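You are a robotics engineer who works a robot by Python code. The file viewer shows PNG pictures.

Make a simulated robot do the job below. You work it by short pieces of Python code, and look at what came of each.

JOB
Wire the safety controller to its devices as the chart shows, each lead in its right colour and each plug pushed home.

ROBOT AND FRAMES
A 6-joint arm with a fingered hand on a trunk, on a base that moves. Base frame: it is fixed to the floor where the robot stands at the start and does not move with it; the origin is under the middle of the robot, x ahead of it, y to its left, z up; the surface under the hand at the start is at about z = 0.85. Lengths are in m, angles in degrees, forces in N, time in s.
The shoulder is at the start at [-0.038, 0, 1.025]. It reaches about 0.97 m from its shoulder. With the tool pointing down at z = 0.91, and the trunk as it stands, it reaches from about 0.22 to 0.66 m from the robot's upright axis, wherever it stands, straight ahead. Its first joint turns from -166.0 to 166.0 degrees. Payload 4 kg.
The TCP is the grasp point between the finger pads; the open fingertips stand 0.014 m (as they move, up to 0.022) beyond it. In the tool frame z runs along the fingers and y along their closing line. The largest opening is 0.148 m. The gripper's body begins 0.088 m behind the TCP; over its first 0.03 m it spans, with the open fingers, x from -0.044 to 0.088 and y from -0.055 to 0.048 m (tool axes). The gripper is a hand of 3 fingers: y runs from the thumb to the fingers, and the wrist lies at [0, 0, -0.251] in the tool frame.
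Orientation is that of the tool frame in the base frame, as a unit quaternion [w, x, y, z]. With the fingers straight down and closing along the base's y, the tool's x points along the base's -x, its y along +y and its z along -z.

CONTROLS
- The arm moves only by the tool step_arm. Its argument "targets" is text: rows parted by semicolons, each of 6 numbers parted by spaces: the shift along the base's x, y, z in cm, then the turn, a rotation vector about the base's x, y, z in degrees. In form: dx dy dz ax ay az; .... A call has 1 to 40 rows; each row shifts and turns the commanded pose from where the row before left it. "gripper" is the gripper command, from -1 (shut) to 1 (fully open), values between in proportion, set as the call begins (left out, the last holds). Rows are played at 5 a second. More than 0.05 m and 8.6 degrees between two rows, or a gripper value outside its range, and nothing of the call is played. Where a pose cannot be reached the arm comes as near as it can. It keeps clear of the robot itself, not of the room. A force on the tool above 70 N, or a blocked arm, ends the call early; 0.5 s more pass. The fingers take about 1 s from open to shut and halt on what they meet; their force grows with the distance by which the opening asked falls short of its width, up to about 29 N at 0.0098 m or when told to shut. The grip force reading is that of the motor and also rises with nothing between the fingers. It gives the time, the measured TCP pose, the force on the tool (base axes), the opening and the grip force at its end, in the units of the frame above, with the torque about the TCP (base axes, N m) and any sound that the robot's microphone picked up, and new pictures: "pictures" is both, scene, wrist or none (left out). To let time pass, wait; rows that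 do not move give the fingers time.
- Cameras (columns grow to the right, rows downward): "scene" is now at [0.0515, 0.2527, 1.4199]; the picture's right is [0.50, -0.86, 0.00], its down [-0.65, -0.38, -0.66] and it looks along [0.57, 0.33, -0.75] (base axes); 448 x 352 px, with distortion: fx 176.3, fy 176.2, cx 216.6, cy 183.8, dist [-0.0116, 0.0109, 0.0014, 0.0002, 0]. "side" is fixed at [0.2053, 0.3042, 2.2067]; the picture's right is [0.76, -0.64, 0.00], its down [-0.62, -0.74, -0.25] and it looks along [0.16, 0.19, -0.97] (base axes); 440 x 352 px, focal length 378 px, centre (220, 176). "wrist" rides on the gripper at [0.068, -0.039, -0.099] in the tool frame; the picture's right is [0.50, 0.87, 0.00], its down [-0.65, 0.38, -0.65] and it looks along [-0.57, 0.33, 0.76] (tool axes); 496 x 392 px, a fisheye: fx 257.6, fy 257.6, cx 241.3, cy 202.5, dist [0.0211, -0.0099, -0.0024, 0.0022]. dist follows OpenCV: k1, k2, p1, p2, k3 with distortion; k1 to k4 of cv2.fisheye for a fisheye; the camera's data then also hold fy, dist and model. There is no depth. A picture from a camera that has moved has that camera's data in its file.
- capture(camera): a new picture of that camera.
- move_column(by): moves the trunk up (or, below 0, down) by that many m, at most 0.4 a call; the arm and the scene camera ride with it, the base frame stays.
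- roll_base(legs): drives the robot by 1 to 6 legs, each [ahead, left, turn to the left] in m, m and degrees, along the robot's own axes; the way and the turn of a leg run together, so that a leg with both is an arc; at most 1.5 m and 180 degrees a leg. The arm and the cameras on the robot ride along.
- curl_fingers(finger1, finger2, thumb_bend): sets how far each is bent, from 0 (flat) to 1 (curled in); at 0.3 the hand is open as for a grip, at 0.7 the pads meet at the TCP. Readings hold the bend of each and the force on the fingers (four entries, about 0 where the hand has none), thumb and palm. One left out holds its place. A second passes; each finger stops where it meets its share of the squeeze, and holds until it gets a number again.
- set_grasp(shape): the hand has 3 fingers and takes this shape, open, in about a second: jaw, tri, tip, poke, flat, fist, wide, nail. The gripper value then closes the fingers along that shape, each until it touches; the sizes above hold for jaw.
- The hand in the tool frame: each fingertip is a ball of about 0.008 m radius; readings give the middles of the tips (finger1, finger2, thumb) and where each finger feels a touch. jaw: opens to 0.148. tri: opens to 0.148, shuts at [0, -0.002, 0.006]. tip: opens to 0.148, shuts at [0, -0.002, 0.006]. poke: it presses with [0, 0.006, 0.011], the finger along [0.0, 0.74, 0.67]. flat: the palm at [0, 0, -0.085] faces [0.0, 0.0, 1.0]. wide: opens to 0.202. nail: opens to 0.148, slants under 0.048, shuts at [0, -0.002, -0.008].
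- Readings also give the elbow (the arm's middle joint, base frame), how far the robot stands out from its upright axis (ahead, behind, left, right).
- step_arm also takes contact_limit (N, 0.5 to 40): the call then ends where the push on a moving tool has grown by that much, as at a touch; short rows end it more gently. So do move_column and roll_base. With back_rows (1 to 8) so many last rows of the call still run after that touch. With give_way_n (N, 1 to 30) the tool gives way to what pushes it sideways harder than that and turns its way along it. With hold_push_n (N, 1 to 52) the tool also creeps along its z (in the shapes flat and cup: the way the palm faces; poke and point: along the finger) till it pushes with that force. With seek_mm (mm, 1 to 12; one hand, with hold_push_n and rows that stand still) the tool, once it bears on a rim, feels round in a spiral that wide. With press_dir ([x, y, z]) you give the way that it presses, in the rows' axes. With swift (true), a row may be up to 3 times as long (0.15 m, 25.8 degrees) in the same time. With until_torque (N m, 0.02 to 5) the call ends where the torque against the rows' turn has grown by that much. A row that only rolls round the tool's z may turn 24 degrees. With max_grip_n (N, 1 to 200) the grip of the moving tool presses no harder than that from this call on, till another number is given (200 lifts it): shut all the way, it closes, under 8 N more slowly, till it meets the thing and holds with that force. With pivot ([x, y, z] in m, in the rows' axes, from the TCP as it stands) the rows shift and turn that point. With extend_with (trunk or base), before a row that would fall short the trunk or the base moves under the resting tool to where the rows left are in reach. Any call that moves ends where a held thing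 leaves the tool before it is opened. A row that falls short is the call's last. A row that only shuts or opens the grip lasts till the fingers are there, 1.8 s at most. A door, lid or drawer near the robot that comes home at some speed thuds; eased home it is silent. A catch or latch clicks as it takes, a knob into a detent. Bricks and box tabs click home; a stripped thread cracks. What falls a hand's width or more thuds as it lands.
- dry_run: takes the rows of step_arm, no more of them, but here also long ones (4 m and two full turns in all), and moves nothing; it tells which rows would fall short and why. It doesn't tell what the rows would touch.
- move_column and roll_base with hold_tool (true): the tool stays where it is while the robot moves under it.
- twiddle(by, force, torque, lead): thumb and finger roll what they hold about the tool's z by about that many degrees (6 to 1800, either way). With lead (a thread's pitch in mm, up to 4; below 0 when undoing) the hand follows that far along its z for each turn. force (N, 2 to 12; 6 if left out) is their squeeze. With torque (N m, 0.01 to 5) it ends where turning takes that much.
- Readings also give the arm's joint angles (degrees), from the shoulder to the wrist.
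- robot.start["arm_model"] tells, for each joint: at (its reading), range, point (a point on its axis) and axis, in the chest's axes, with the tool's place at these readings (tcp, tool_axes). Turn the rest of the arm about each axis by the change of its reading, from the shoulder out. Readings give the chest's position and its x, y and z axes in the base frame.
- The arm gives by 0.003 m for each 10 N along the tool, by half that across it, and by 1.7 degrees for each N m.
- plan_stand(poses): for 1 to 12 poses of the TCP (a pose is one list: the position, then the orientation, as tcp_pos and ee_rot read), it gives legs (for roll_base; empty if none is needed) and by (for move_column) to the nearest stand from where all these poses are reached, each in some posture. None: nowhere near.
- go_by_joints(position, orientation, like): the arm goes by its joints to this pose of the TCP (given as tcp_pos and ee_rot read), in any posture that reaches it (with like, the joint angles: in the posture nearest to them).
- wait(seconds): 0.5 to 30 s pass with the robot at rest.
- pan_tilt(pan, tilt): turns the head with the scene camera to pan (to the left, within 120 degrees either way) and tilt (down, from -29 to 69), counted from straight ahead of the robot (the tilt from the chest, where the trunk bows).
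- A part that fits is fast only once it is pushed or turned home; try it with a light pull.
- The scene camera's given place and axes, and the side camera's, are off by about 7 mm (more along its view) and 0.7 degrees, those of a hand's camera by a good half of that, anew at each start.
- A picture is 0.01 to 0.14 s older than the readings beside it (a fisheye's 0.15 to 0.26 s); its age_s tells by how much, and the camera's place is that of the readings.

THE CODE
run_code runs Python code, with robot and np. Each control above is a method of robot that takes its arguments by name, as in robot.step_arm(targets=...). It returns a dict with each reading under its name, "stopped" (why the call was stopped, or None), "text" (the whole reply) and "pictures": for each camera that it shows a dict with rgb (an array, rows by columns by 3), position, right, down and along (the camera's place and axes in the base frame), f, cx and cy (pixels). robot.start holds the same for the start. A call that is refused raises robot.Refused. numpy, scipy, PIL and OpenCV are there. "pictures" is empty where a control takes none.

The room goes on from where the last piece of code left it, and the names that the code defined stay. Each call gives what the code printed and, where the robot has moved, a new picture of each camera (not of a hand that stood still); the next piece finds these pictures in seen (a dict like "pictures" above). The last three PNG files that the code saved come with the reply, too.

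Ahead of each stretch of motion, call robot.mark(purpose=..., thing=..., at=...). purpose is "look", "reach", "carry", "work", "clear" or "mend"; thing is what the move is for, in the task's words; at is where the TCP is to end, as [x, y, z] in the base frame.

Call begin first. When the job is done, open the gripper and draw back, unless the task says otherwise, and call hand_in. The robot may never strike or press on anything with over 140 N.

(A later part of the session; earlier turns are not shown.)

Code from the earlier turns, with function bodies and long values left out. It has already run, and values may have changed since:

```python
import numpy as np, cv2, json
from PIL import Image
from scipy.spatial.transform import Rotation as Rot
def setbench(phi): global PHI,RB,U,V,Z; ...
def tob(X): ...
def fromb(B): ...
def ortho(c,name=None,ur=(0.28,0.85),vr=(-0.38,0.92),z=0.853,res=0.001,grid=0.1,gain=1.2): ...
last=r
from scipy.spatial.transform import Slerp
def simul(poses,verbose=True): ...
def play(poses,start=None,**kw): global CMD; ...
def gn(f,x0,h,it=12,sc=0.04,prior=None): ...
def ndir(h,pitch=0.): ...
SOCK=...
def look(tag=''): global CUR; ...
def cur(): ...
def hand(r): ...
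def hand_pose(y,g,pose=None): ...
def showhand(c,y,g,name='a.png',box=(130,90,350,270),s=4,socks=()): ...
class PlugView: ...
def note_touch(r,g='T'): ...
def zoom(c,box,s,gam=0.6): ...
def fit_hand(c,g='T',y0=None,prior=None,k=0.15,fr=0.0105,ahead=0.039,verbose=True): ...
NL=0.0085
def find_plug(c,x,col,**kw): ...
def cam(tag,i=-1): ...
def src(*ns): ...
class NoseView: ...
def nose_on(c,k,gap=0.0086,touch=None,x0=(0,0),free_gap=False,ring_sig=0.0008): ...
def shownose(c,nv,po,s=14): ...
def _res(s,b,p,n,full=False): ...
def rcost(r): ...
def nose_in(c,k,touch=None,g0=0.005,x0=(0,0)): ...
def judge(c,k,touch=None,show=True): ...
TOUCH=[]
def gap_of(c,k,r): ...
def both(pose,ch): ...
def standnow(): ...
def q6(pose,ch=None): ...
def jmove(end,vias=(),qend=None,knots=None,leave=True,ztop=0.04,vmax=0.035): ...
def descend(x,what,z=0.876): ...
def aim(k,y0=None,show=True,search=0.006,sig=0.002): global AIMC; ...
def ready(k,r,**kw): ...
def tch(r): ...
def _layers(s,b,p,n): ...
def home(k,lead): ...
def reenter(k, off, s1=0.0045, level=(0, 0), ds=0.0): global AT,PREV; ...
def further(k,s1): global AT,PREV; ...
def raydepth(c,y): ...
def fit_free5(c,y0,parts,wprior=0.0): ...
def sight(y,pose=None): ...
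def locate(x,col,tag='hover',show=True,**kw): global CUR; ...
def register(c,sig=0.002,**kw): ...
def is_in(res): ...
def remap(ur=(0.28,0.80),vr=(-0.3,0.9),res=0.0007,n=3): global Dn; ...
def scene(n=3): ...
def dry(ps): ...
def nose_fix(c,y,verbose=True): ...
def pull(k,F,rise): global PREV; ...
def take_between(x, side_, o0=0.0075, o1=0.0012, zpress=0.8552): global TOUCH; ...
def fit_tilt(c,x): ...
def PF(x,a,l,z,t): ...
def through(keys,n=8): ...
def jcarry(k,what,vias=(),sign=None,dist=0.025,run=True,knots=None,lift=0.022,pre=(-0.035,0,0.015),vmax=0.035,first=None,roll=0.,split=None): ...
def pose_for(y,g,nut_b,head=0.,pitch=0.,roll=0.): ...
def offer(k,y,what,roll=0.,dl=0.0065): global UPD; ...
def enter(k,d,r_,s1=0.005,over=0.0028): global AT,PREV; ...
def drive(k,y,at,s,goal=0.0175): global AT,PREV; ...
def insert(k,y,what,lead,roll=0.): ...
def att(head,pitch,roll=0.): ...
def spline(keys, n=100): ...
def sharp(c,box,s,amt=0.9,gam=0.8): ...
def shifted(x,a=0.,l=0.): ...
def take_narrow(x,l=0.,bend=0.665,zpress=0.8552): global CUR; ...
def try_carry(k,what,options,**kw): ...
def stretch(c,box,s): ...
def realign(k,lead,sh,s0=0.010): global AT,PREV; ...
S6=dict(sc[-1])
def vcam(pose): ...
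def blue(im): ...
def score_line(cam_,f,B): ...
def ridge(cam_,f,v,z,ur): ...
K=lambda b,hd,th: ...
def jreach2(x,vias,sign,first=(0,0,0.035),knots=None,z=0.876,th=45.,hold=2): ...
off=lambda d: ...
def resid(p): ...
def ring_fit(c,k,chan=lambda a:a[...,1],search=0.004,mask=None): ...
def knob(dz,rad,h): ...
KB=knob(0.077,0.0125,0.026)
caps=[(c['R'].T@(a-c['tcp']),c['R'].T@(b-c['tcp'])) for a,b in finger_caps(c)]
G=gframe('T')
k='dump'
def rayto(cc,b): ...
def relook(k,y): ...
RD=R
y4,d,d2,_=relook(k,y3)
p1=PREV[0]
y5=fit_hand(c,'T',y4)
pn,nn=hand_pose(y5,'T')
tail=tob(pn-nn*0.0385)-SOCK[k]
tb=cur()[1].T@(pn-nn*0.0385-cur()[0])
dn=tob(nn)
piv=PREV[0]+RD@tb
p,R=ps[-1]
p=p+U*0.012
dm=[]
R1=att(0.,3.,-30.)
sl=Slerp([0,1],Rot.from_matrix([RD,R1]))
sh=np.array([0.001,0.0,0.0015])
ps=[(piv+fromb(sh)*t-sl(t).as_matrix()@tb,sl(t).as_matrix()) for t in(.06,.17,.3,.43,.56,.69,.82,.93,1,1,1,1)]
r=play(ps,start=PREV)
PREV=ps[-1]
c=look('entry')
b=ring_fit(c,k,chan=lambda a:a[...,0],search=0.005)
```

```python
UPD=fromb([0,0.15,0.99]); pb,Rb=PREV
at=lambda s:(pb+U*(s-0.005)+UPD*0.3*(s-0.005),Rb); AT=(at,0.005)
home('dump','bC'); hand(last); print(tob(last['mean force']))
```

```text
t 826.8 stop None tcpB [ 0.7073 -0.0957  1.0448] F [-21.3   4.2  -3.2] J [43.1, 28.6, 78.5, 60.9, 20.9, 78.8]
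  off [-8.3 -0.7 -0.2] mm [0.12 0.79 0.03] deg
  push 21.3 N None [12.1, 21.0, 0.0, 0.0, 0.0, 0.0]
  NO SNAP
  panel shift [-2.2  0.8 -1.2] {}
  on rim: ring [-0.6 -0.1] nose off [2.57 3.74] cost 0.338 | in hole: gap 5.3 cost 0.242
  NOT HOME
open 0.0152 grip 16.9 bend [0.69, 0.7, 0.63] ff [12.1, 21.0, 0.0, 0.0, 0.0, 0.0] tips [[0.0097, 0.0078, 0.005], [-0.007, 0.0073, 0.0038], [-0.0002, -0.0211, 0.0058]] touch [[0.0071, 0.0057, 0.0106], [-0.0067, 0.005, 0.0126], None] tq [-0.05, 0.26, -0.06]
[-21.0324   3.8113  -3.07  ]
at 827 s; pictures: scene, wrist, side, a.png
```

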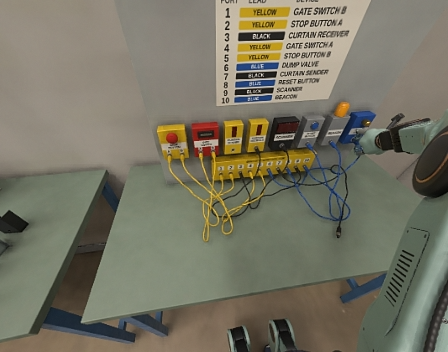

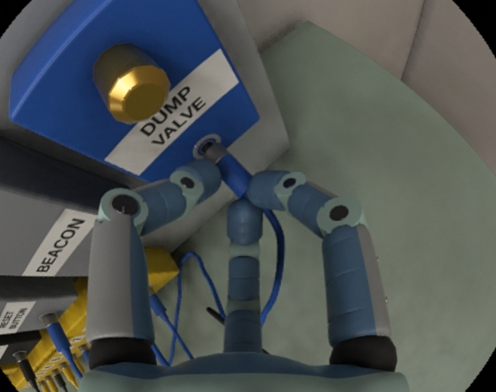

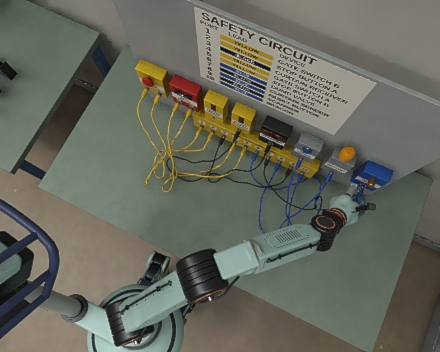

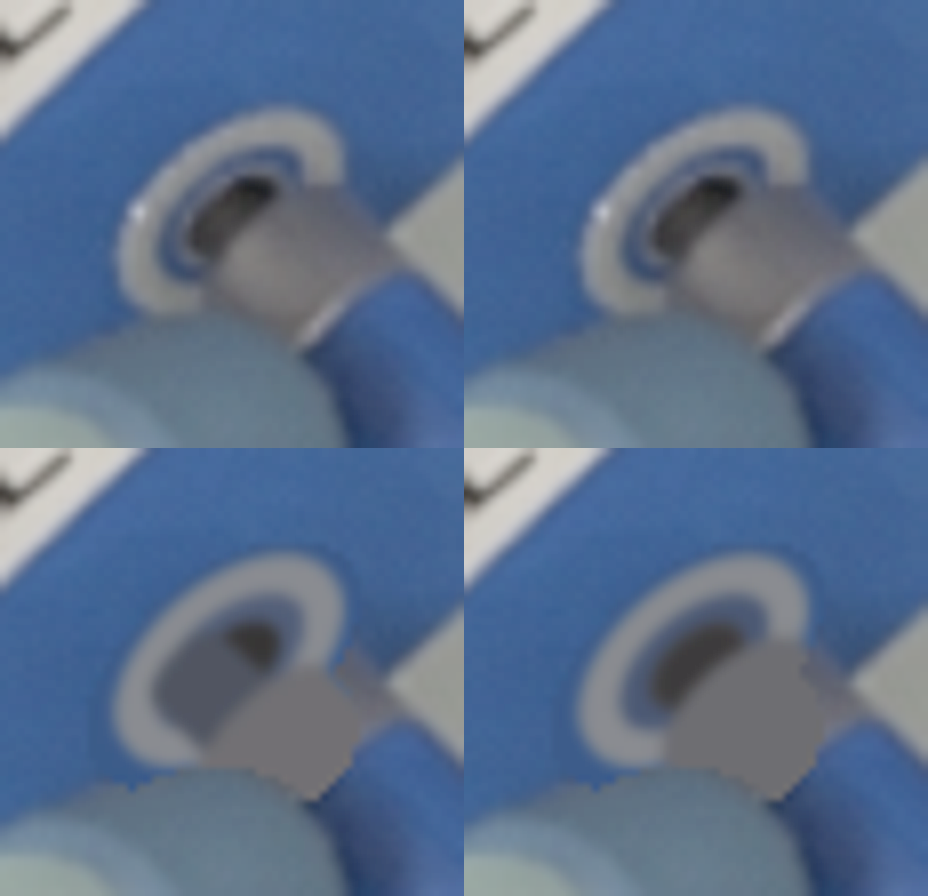

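```python
c=cam('nosnap'); b=ring_fit(c,k,chan=lambda a:a[...,0],search=0.005); print('ring',b)
for kk in SOCK: SOCK[kk]=SOCK[kk]+[0,b[1],b[2]]
r=last; TOUCH.clear(); note_touch(r)
print('touch - socket',((tob(c['tcp']+c['R']@tch(r))-SOCK[k])*1e3).round(1),[((tob(c['tcp']+c['R']@np.array(t))-SOCK[k])*1e3).round(1) for t in r['touch'][:2]+r['fingertips'][:2]])
# plug with its nose fixed in the hole: fit yaw, pitch and gap
def pose_in(x): n=ndir(x[0],x[1]); return fromb(SOCK[k]+[0,x[3],x[4]])-n*x[2],n
xx=np.array([0,5,0.0053,0,0.])
for mg in(0.005,0.004):
    pv=PlugView(c,*pose_in(xx),margin=mg,fr=0.0105); xx,e=gn(lambda x:np.r_[pv.res(*pose_in(x)),np.repeat(x[3:]/0.0005*0.03,25)],xx,[.7,1.,2e-4,2e-4,2e-4],it=15)
print(xx,e); pn,nn=pose_in(xx); yy=np.r_[G.T@c['R'].T@(pn-c['tcp']),0,0]; dv=G.T@c['R'].T@nn; yy[3]=np.degrees(np.arctan2(dv[1],dv[0])); yy[4]=np.degrees(np.arcsin(dv[2])); print(yy)
showhand(c,yy,'T','a.png',box=(170,110,300,230),s=7,socks=[SOCK[k]])
```

```text
ring (np.float64(59.43903234555077), np.float64(-0.0007000000000000037), np.float64(0.001099999999999995))
touch - socket [-39.5  -1.   -3.5] [array([-40.6,  -6.8,   0.3]), array([-38.4,   4.7,  -7.3]), array([-46.2,  -7.8,   3.5]), array([-46.4,   7.3,  -3.8])]
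[ 1.8033 21.6839  0.0031 -0.0001  0.0005] 0.020557732265224393
[ 0.0411 -0.0002 -0.0103 -8.5682 17.6172]
at 827 s; pictures: a.png
```

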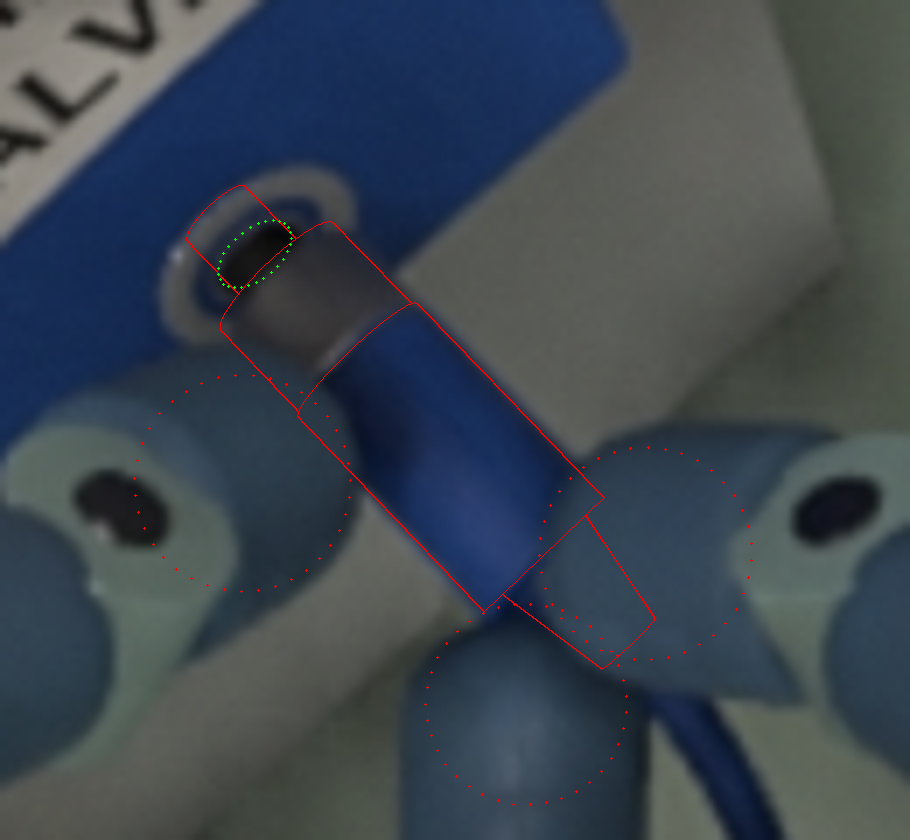

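```python
realign('dump','bC',(0.0015,0.0042)); hand(last); print(tob(last['mean force']))
```

```text
t 827.6 stop None tcpB [ 0.7061 -0.0949  1.0464] F [-9.2  1.5 -3.6] J [43.3, 27.9, 79.5, 62.8, 20.8, 76.9]
  off [-2.1 -1.1 -0.6] mm [-0.03  0.53  0.08] deg
None
t 828.6 stop None tcpB [ 0.7099 -0.094   1.0493] F [-16.2   1.7  -2.3] J [42.8, 28.4, 78.0, 59.6, 21.0, 80.4]
  off [-5.7 -0.5  0.1] mm [-0.01  0.67  0.05] deg
  push 16.2 N snap [12.1, 18.8, 0.1, 0.0, 0.0, 0.1]
t 829.9 stop None tcpB [ 0.7044 -0.0948  1.0446] F [ 4.1 -0.1 -1. ] J [43.5, 27.8, 80.3, 65.9, 20.7, 73.6]
  off [ 2.3 -0.5  0.6] mm [0.15 0.1  0.2 ] deg
  pull 4.1 N None
  HOME
open 0.0082 grip 7.9 bend [0.71, 0.72, 0.63] ff [6.9, 9.2, 0.0, 0.1, 0.0, 0.1] tips [[0.009, -0.0004, 0.003], [-0.0055, -0.0014, 0.0022], [-0.0002, -0.0211, 0.0058]] touch [[0.0048, 0.0013, 0.007], [-0.0012, 0.002, 0.0089], None] tq [0.03, 0.0, 0.07]
[ 4.1553 -0.3407  0.42  ]
at 830 s; pictures: scene, wrist, side, a.png
```

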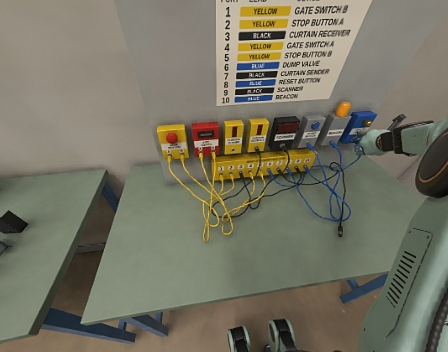

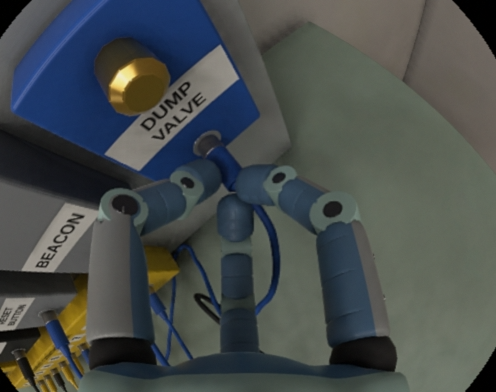

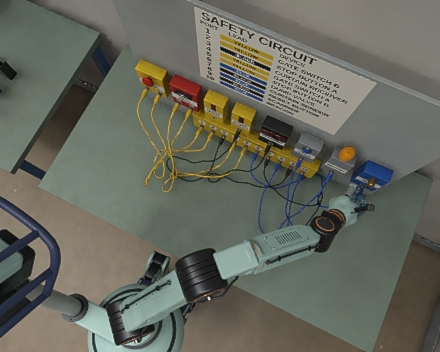

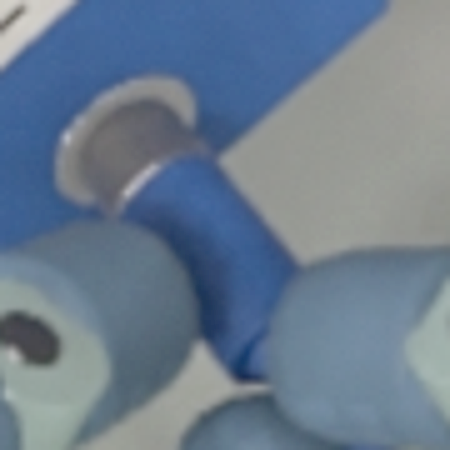

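```python
S=scene(5); Image.fromarray(sharp(S,(260,110,400,250),8)).save('b.png')
remap(ur=(0.34,0.80),vr=(-0.18,0.45),res=0.0005,n=5)
ortho(S,'c.png',ur=(0.34,0.80),vr=(-0.18,0.45),z=0.857,res=0.0005,gain=1.2)
# offset of the head camera's view, from plugs measured earlier by both
for tag,Sx,x_,col in(('yA2',S6,[0.5195,0.6681,129.],'y'),('kB1',S6,[0.4425,0.3066,117.],'k'),('kC2',S6,[0.4261,-0.1522,-148.],'k'),('yC2',S6,[0.482,-0.07,-92.],'y')):
    xs,e=find_plug(Sx,x_,col,ru=0.02); print(tag,(xs-x_).round(4),e)
```

```text
yA2 [ 0.0044 -0.0069 -0.3726] 0.025959361258700617
kB1 [ 0.0153  0.0073 -4.0881] 0.01824996587046076
kC2 [ 0.0141  0.0131 -2.0975] 0.027568459945282873
yC2 [ 0.0068 -0.0001  6.5937] 0.04135365753364367
at 830 s; pictures: b.png, a.png, c.png
```

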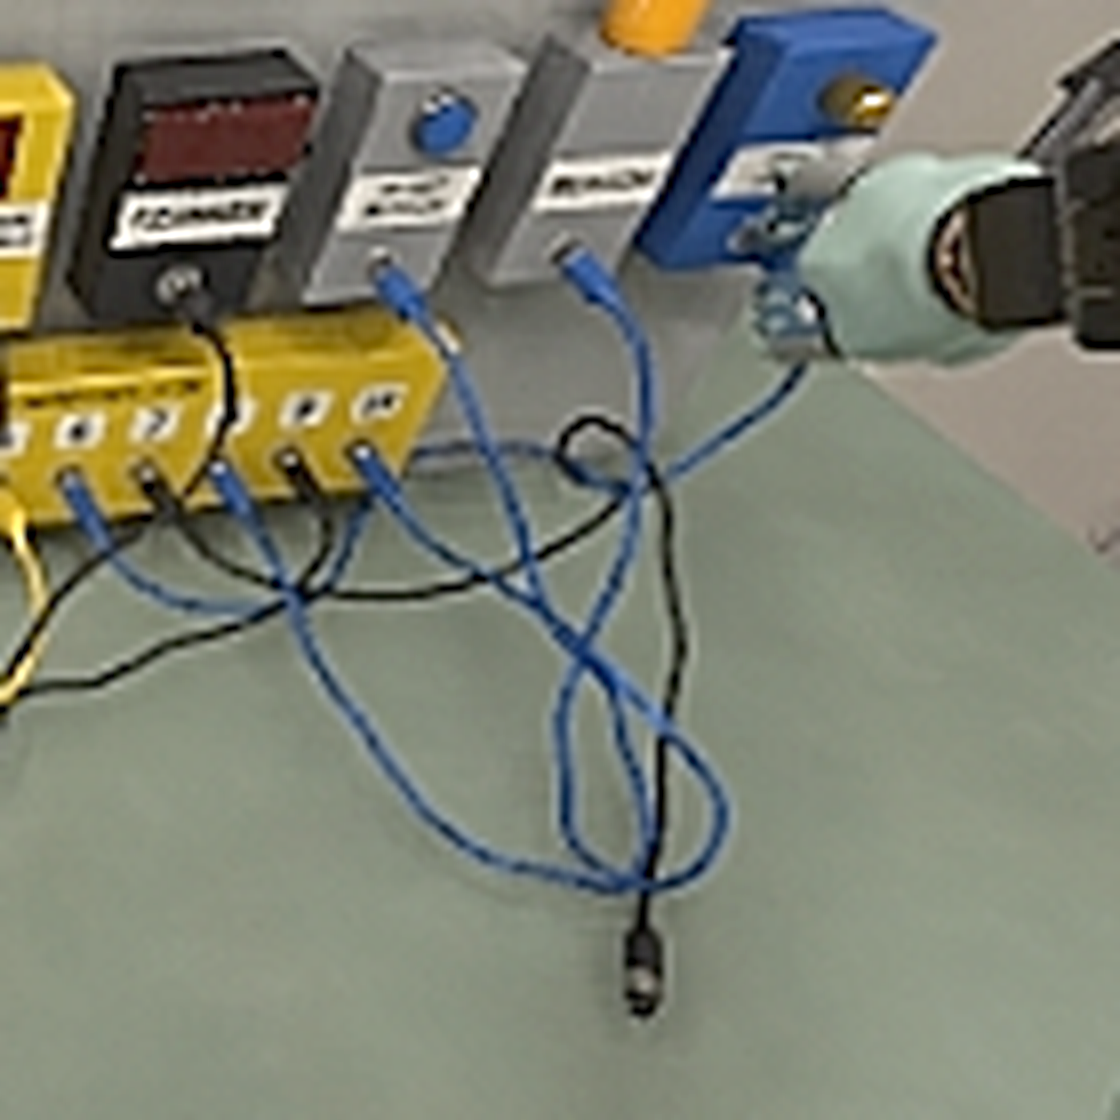

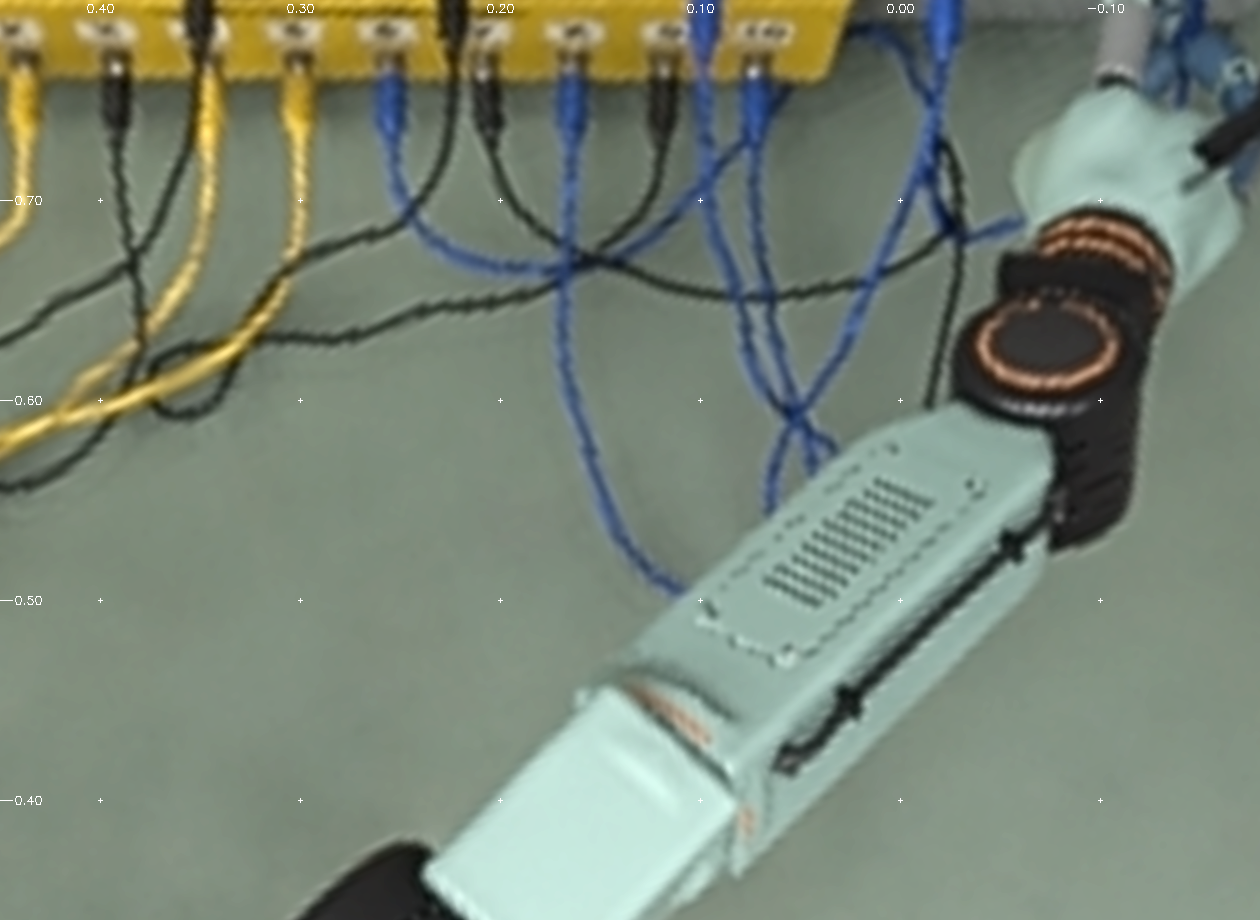

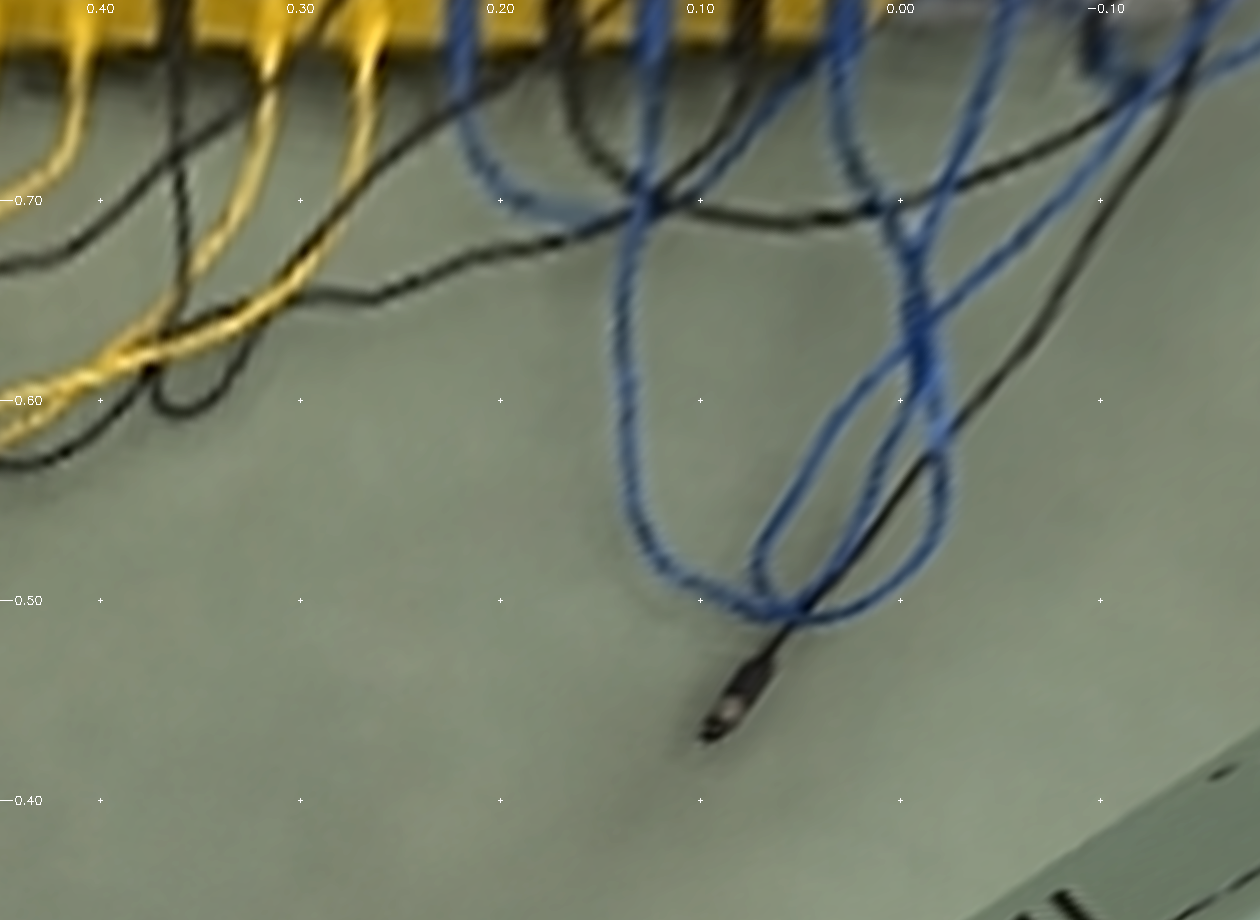

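```python
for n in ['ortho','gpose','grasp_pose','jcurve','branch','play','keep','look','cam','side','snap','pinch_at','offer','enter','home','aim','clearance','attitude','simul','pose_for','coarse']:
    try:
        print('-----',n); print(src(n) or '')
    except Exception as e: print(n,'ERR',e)
S=scene(); Image.fromarray(S['rgb']).resize((1344,1056),Image.LANCZOS).save('s.png')
remap(ur=(0.28,0.82),vr=(-0.25,0.65),res=0.0007)
cam('now')
```

```text
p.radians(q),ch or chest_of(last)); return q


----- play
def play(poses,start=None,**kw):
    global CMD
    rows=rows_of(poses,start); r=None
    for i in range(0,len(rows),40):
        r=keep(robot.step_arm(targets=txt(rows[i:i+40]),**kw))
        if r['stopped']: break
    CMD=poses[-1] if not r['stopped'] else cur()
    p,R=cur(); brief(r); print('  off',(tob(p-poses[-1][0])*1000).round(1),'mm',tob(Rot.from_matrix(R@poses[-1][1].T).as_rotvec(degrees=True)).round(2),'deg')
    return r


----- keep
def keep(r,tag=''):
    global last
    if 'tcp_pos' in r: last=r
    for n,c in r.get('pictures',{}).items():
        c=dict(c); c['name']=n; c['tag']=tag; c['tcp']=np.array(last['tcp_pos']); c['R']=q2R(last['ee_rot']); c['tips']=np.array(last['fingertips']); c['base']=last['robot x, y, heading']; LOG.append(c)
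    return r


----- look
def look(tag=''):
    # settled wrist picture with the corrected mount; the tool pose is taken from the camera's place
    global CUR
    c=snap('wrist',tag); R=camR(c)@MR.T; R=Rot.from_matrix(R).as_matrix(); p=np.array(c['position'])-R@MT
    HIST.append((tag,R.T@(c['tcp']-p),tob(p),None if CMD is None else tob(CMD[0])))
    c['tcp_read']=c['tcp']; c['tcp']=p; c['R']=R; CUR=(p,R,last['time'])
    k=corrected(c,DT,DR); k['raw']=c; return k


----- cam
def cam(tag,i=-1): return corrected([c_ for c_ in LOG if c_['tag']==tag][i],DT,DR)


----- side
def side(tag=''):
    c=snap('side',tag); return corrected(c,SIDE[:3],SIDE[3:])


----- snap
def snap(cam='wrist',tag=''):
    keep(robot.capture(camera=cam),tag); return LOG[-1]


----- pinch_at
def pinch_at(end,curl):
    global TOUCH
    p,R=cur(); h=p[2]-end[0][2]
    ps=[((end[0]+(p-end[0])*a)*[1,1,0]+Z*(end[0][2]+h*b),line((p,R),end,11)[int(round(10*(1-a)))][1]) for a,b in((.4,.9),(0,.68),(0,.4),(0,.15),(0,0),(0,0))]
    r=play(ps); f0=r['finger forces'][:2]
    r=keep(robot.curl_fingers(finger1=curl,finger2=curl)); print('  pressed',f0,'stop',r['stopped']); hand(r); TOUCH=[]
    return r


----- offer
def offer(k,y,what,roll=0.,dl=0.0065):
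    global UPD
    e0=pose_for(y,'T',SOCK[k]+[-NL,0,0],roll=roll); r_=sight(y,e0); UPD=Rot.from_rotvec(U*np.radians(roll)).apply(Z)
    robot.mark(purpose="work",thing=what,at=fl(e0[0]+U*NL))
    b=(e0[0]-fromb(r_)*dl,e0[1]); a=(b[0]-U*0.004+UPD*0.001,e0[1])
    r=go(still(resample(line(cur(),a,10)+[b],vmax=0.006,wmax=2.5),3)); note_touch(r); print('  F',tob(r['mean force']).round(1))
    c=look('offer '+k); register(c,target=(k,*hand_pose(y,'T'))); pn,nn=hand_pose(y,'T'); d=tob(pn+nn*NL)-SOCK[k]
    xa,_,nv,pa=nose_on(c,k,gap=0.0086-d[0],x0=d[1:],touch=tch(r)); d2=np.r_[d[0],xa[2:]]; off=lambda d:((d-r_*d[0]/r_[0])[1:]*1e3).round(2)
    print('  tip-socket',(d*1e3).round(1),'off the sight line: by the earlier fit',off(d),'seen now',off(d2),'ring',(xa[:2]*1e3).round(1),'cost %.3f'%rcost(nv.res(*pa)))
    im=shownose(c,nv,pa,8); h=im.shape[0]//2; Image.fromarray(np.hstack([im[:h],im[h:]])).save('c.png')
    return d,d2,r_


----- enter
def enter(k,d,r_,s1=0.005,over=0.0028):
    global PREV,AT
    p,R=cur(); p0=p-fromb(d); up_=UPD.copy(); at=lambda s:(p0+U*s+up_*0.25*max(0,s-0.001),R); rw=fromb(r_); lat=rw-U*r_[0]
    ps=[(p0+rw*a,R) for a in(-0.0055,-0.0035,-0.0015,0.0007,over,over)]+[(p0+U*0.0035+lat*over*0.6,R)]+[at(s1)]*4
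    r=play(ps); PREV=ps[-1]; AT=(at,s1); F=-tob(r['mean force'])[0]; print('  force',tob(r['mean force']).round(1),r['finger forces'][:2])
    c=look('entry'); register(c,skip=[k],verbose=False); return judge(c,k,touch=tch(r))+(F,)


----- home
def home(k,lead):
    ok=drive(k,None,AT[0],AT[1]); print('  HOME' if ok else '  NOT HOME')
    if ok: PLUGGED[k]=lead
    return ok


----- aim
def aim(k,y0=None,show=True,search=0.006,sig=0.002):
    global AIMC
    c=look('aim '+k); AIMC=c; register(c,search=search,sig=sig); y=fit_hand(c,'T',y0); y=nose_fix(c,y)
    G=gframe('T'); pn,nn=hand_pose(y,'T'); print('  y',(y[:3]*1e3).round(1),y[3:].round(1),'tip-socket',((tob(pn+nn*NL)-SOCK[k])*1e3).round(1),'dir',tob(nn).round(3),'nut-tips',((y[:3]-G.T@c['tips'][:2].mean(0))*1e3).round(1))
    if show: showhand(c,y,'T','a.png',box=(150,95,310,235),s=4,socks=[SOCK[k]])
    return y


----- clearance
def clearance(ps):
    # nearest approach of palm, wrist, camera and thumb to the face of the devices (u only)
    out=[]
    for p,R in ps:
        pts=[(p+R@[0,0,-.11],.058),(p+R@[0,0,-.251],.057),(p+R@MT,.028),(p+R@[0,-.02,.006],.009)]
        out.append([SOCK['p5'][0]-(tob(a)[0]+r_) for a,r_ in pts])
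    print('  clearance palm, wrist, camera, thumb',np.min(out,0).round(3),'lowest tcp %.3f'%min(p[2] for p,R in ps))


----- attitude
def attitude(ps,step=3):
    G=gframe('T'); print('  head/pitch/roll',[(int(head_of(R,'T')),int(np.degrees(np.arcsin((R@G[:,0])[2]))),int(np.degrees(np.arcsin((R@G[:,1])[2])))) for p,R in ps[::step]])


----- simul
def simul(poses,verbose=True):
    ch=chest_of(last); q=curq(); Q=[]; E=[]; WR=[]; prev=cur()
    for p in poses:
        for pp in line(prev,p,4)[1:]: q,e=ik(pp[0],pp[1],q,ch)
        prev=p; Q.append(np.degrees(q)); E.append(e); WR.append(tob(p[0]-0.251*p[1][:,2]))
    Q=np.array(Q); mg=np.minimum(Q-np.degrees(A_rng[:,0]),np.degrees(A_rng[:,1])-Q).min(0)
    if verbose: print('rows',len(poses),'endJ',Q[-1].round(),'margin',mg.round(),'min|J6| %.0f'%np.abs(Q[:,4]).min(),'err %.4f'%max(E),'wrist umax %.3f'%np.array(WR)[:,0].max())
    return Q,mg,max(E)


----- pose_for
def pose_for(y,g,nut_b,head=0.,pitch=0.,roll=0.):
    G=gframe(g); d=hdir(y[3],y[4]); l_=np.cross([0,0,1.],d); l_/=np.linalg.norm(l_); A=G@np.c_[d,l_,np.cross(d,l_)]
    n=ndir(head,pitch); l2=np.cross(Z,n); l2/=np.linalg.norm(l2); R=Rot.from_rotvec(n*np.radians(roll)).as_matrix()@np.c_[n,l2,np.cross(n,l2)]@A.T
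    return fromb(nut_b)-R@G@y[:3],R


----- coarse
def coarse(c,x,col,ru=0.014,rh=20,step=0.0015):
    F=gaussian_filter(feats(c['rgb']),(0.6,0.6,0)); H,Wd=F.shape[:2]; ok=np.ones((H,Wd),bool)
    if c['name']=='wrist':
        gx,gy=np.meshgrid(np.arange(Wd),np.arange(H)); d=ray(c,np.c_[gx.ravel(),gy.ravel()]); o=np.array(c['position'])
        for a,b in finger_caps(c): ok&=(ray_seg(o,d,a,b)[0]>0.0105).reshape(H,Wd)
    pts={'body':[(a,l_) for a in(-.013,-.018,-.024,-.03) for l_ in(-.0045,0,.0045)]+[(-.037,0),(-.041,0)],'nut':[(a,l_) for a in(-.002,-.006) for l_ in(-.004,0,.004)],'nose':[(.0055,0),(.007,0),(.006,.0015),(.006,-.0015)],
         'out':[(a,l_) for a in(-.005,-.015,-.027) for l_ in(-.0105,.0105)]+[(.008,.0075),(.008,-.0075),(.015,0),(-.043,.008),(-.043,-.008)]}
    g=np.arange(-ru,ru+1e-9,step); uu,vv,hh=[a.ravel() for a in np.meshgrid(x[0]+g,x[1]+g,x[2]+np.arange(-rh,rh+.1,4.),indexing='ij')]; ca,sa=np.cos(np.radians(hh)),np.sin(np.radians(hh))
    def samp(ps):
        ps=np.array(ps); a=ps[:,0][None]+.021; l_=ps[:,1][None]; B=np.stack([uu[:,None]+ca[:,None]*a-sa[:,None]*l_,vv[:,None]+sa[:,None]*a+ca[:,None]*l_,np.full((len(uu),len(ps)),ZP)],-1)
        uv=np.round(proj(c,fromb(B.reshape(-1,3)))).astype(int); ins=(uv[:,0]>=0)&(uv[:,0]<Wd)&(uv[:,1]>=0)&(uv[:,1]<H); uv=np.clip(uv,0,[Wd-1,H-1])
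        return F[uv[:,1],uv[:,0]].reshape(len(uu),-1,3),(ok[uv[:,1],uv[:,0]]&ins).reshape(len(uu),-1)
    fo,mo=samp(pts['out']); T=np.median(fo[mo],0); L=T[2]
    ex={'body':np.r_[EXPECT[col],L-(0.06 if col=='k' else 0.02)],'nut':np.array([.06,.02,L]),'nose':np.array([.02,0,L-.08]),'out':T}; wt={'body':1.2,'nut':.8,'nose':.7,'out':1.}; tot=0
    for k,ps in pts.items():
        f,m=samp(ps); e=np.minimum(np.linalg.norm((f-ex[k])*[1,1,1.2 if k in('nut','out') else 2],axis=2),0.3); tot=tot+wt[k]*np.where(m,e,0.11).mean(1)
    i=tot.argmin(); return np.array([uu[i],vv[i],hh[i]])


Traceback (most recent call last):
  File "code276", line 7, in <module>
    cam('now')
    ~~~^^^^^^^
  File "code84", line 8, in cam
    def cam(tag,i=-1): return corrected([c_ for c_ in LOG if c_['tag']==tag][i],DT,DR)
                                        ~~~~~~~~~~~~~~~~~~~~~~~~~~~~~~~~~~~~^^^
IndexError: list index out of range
at 830 s; pictures: s.png, a.png
```

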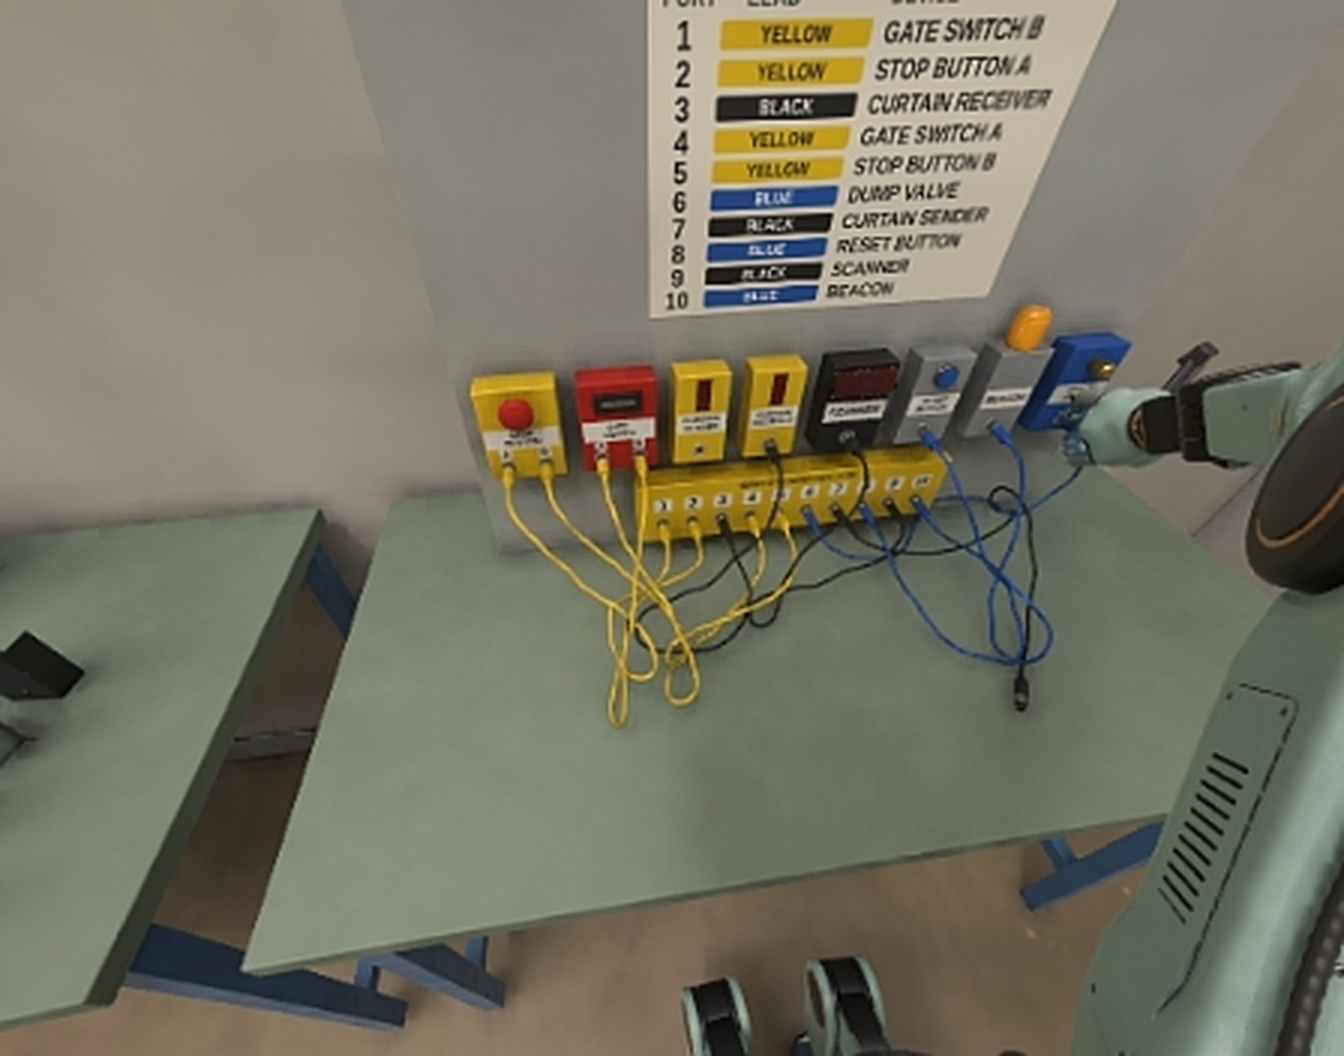

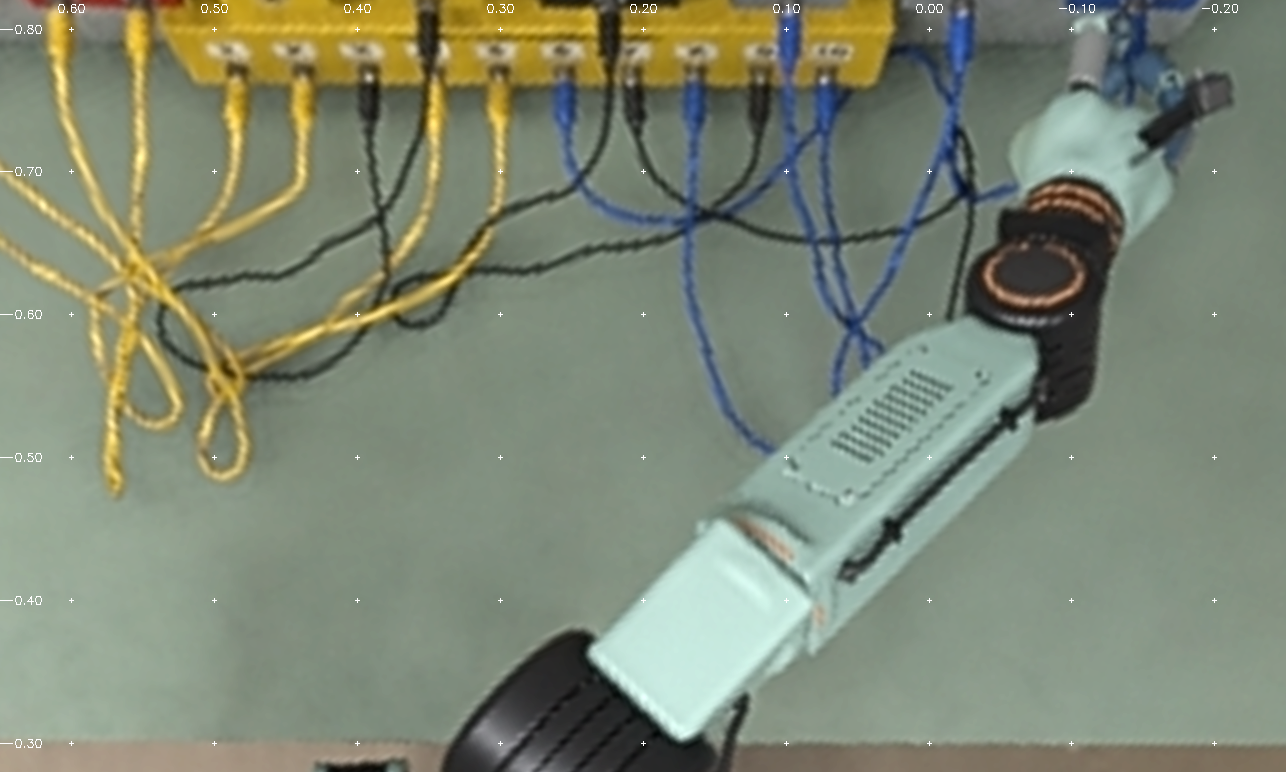

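```python
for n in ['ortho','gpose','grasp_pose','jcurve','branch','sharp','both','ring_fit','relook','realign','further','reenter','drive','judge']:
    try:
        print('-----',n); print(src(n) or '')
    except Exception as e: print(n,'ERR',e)
S=scene(8)
Image.fromarray(S['rgb'][135:245,260:375]).resize((115*10,110*10),Image.BICUBIC).save('s.png')
```

```text
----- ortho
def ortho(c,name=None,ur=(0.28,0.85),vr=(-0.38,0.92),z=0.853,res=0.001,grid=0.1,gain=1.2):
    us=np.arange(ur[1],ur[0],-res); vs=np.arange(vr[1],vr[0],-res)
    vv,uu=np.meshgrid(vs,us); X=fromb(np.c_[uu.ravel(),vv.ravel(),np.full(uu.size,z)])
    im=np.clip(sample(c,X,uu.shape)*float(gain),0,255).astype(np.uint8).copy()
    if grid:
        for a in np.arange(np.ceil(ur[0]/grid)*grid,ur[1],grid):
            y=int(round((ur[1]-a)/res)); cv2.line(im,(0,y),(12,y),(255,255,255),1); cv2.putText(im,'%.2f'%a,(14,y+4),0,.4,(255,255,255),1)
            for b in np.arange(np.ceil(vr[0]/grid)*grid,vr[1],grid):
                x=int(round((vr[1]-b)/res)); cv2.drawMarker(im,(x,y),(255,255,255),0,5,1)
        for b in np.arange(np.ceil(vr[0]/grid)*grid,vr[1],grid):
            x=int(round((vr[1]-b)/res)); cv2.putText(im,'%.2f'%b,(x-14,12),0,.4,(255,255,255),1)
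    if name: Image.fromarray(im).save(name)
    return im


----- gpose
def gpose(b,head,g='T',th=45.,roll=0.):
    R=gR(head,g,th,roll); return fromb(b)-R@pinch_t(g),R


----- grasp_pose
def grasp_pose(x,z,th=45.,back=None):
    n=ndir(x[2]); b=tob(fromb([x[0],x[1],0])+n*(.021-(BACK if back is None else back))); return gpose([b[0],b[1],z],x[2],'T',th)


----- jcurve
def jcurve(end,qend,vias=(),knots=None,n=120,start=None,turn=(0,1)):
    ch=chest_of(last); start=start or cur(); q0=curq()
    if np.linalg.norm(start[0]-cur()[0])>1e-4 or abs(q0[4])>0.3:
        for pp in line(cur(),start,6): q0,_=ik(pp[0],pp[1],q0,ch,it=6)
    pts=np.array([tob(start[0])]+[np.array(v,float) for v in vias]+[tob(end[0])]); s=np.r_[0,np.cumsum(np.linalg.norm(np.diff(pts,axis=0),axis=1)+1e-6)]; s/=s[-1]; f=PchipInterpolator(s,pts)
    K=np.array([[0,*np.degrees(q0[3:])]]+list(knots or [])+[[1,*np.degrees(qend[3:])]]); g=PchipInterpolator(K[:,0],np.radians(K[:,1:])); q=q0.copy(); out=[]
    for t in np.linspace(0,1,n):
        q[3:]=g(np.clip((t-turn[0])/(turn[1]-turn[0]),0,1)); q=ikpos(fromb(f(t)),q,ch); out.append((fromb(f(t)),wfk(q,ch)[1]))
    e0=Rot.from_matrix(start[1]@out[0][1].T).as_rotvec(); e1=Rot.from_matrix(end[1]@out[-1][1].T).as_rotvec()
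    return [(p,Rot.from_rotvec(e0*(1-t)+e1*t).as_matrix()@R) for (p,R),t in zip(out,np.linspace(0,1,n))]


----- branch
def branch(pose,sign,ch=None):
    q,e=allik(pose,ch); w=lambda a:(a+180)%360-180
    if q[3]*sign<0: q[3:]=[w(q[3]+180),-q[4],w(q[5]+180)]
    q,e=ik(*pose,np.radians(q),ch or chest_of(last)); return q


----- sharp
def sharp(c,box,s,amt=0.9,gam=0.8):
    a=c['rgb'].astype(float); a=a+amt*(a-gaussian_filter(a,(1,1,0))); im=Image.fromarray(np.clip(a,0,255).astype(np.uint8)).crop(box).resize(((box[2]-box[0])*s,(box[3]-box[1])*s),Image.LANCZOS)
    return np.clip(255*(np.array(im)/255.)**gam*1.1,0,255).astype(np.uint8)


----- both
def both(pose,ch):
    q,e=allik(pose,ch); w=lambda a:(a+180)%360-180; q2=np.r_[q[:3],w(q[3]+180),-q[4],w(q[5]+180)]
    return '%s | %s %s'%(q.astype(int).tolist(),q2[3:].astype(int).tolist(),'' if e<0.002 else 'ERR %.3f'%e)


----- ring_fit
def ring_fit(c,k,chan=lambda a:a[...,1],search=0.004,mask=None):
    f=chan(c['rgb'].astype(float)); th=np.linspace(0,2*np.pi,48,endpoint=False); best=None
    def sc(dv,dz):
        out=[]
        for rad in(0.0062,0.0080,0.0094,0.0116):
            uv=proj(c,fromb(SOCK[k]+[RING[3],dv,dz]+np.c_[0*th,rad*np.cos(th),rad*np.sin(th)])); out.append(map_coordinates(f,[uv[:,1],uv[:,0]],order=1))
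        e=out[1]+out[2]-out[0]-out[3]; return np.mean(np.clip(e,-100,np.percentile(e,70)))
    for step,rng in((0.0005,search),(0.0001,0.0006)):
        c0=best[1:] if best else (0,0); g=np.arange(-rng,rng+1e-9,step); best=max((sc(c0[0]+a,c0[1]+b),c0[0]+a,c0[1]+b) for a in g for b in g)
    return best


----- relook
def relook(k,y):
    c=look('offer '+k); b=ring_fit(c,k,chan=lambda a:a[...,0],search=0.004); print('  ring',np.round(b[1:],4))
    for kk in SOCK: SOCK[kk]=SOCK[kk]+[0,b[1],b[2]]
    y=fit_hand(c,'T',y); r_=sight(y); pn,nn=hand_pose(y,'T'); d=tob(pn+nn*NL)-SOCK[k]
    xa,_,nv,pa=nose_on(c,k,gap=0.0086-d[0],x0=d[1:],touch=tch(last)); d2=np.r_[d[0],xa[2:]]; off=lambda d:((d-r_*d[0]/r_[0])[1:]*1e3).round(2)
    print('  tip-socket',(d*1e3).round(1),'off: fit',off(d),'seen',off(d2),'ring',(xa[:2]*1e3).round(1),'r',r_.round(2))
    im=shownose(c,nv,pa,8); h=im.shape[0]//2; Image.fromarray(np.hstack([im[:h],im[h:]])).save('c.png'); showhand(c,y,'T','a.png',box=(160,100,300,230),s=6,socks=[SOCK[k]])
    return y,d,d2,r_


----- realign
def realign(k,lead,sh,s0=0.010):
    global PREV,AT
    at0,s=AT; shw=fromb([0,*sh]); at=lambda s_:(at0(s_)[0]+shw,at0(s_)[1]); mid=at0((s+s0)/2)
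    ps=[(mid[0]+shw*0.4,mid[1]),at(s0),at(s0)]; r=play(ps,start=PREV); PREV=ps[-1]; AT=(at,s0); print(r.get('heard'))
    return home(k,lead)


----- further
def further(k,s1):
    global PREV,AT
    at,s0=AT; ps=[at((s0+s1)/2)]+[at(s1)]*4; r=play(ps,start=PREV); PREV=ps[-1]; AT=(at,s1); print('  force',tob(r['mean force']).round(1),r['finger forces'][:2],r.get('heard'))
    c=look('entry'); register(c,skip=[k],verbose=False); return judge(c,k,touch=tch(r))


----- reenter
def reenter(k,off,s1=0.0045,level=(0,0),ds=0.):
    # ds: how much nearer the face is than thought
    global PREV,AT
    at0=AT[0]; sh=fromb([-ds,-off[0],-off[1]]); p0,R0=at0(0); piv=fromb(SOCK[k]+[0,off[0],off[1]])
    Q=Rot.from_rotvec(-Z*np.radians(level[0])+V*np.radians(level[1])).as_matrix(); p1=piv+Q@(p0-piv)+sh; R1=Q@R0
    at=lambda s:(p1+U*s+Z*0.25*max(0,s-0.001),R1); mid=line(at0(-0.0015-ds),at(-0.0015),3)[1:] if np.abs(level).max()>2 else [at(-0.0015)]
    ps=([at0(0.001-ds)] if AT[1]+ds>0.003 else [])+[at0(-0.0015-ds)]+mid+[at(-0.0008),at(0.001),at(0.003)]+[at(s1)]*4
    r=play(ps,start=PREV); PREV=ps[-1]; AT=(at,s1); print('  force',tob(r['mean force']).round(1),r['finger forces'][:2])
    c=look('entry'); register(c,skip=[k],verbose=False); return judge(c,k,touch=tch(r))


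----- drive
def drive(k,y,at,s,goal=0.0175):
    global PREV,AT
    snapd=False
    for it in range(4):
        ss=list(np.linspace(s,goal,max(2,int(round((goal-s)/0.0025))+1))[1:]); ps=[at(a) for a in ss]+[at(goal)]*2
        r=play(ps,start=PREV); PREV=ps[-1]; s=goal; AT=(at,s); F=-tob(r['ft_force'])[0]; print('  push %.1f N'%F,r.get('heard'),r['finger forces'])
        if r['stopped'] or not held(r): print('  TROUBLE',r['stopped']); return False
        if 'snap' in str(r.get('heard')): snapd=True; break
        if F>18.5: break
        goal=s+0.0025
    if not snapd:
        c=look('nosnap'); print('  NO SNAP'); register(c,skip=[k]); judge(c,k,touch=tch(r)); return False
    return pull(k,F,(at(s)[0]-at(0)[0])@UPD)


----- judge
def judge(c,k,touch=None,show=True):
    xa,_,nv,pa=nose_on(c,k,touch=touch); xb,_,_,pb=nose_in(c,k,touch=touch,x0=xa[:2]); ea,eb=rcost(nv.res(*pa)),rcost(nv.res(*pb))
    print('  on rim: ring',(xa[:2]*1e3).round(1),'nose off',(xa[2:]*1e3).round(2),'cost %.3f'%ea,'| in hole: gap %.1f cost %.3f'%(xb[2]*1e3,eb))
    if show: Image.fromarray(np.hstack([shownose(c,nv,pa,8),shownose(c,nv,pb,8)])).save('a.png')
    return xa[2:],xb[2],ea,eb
at 830 s; pictures: s.png
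```

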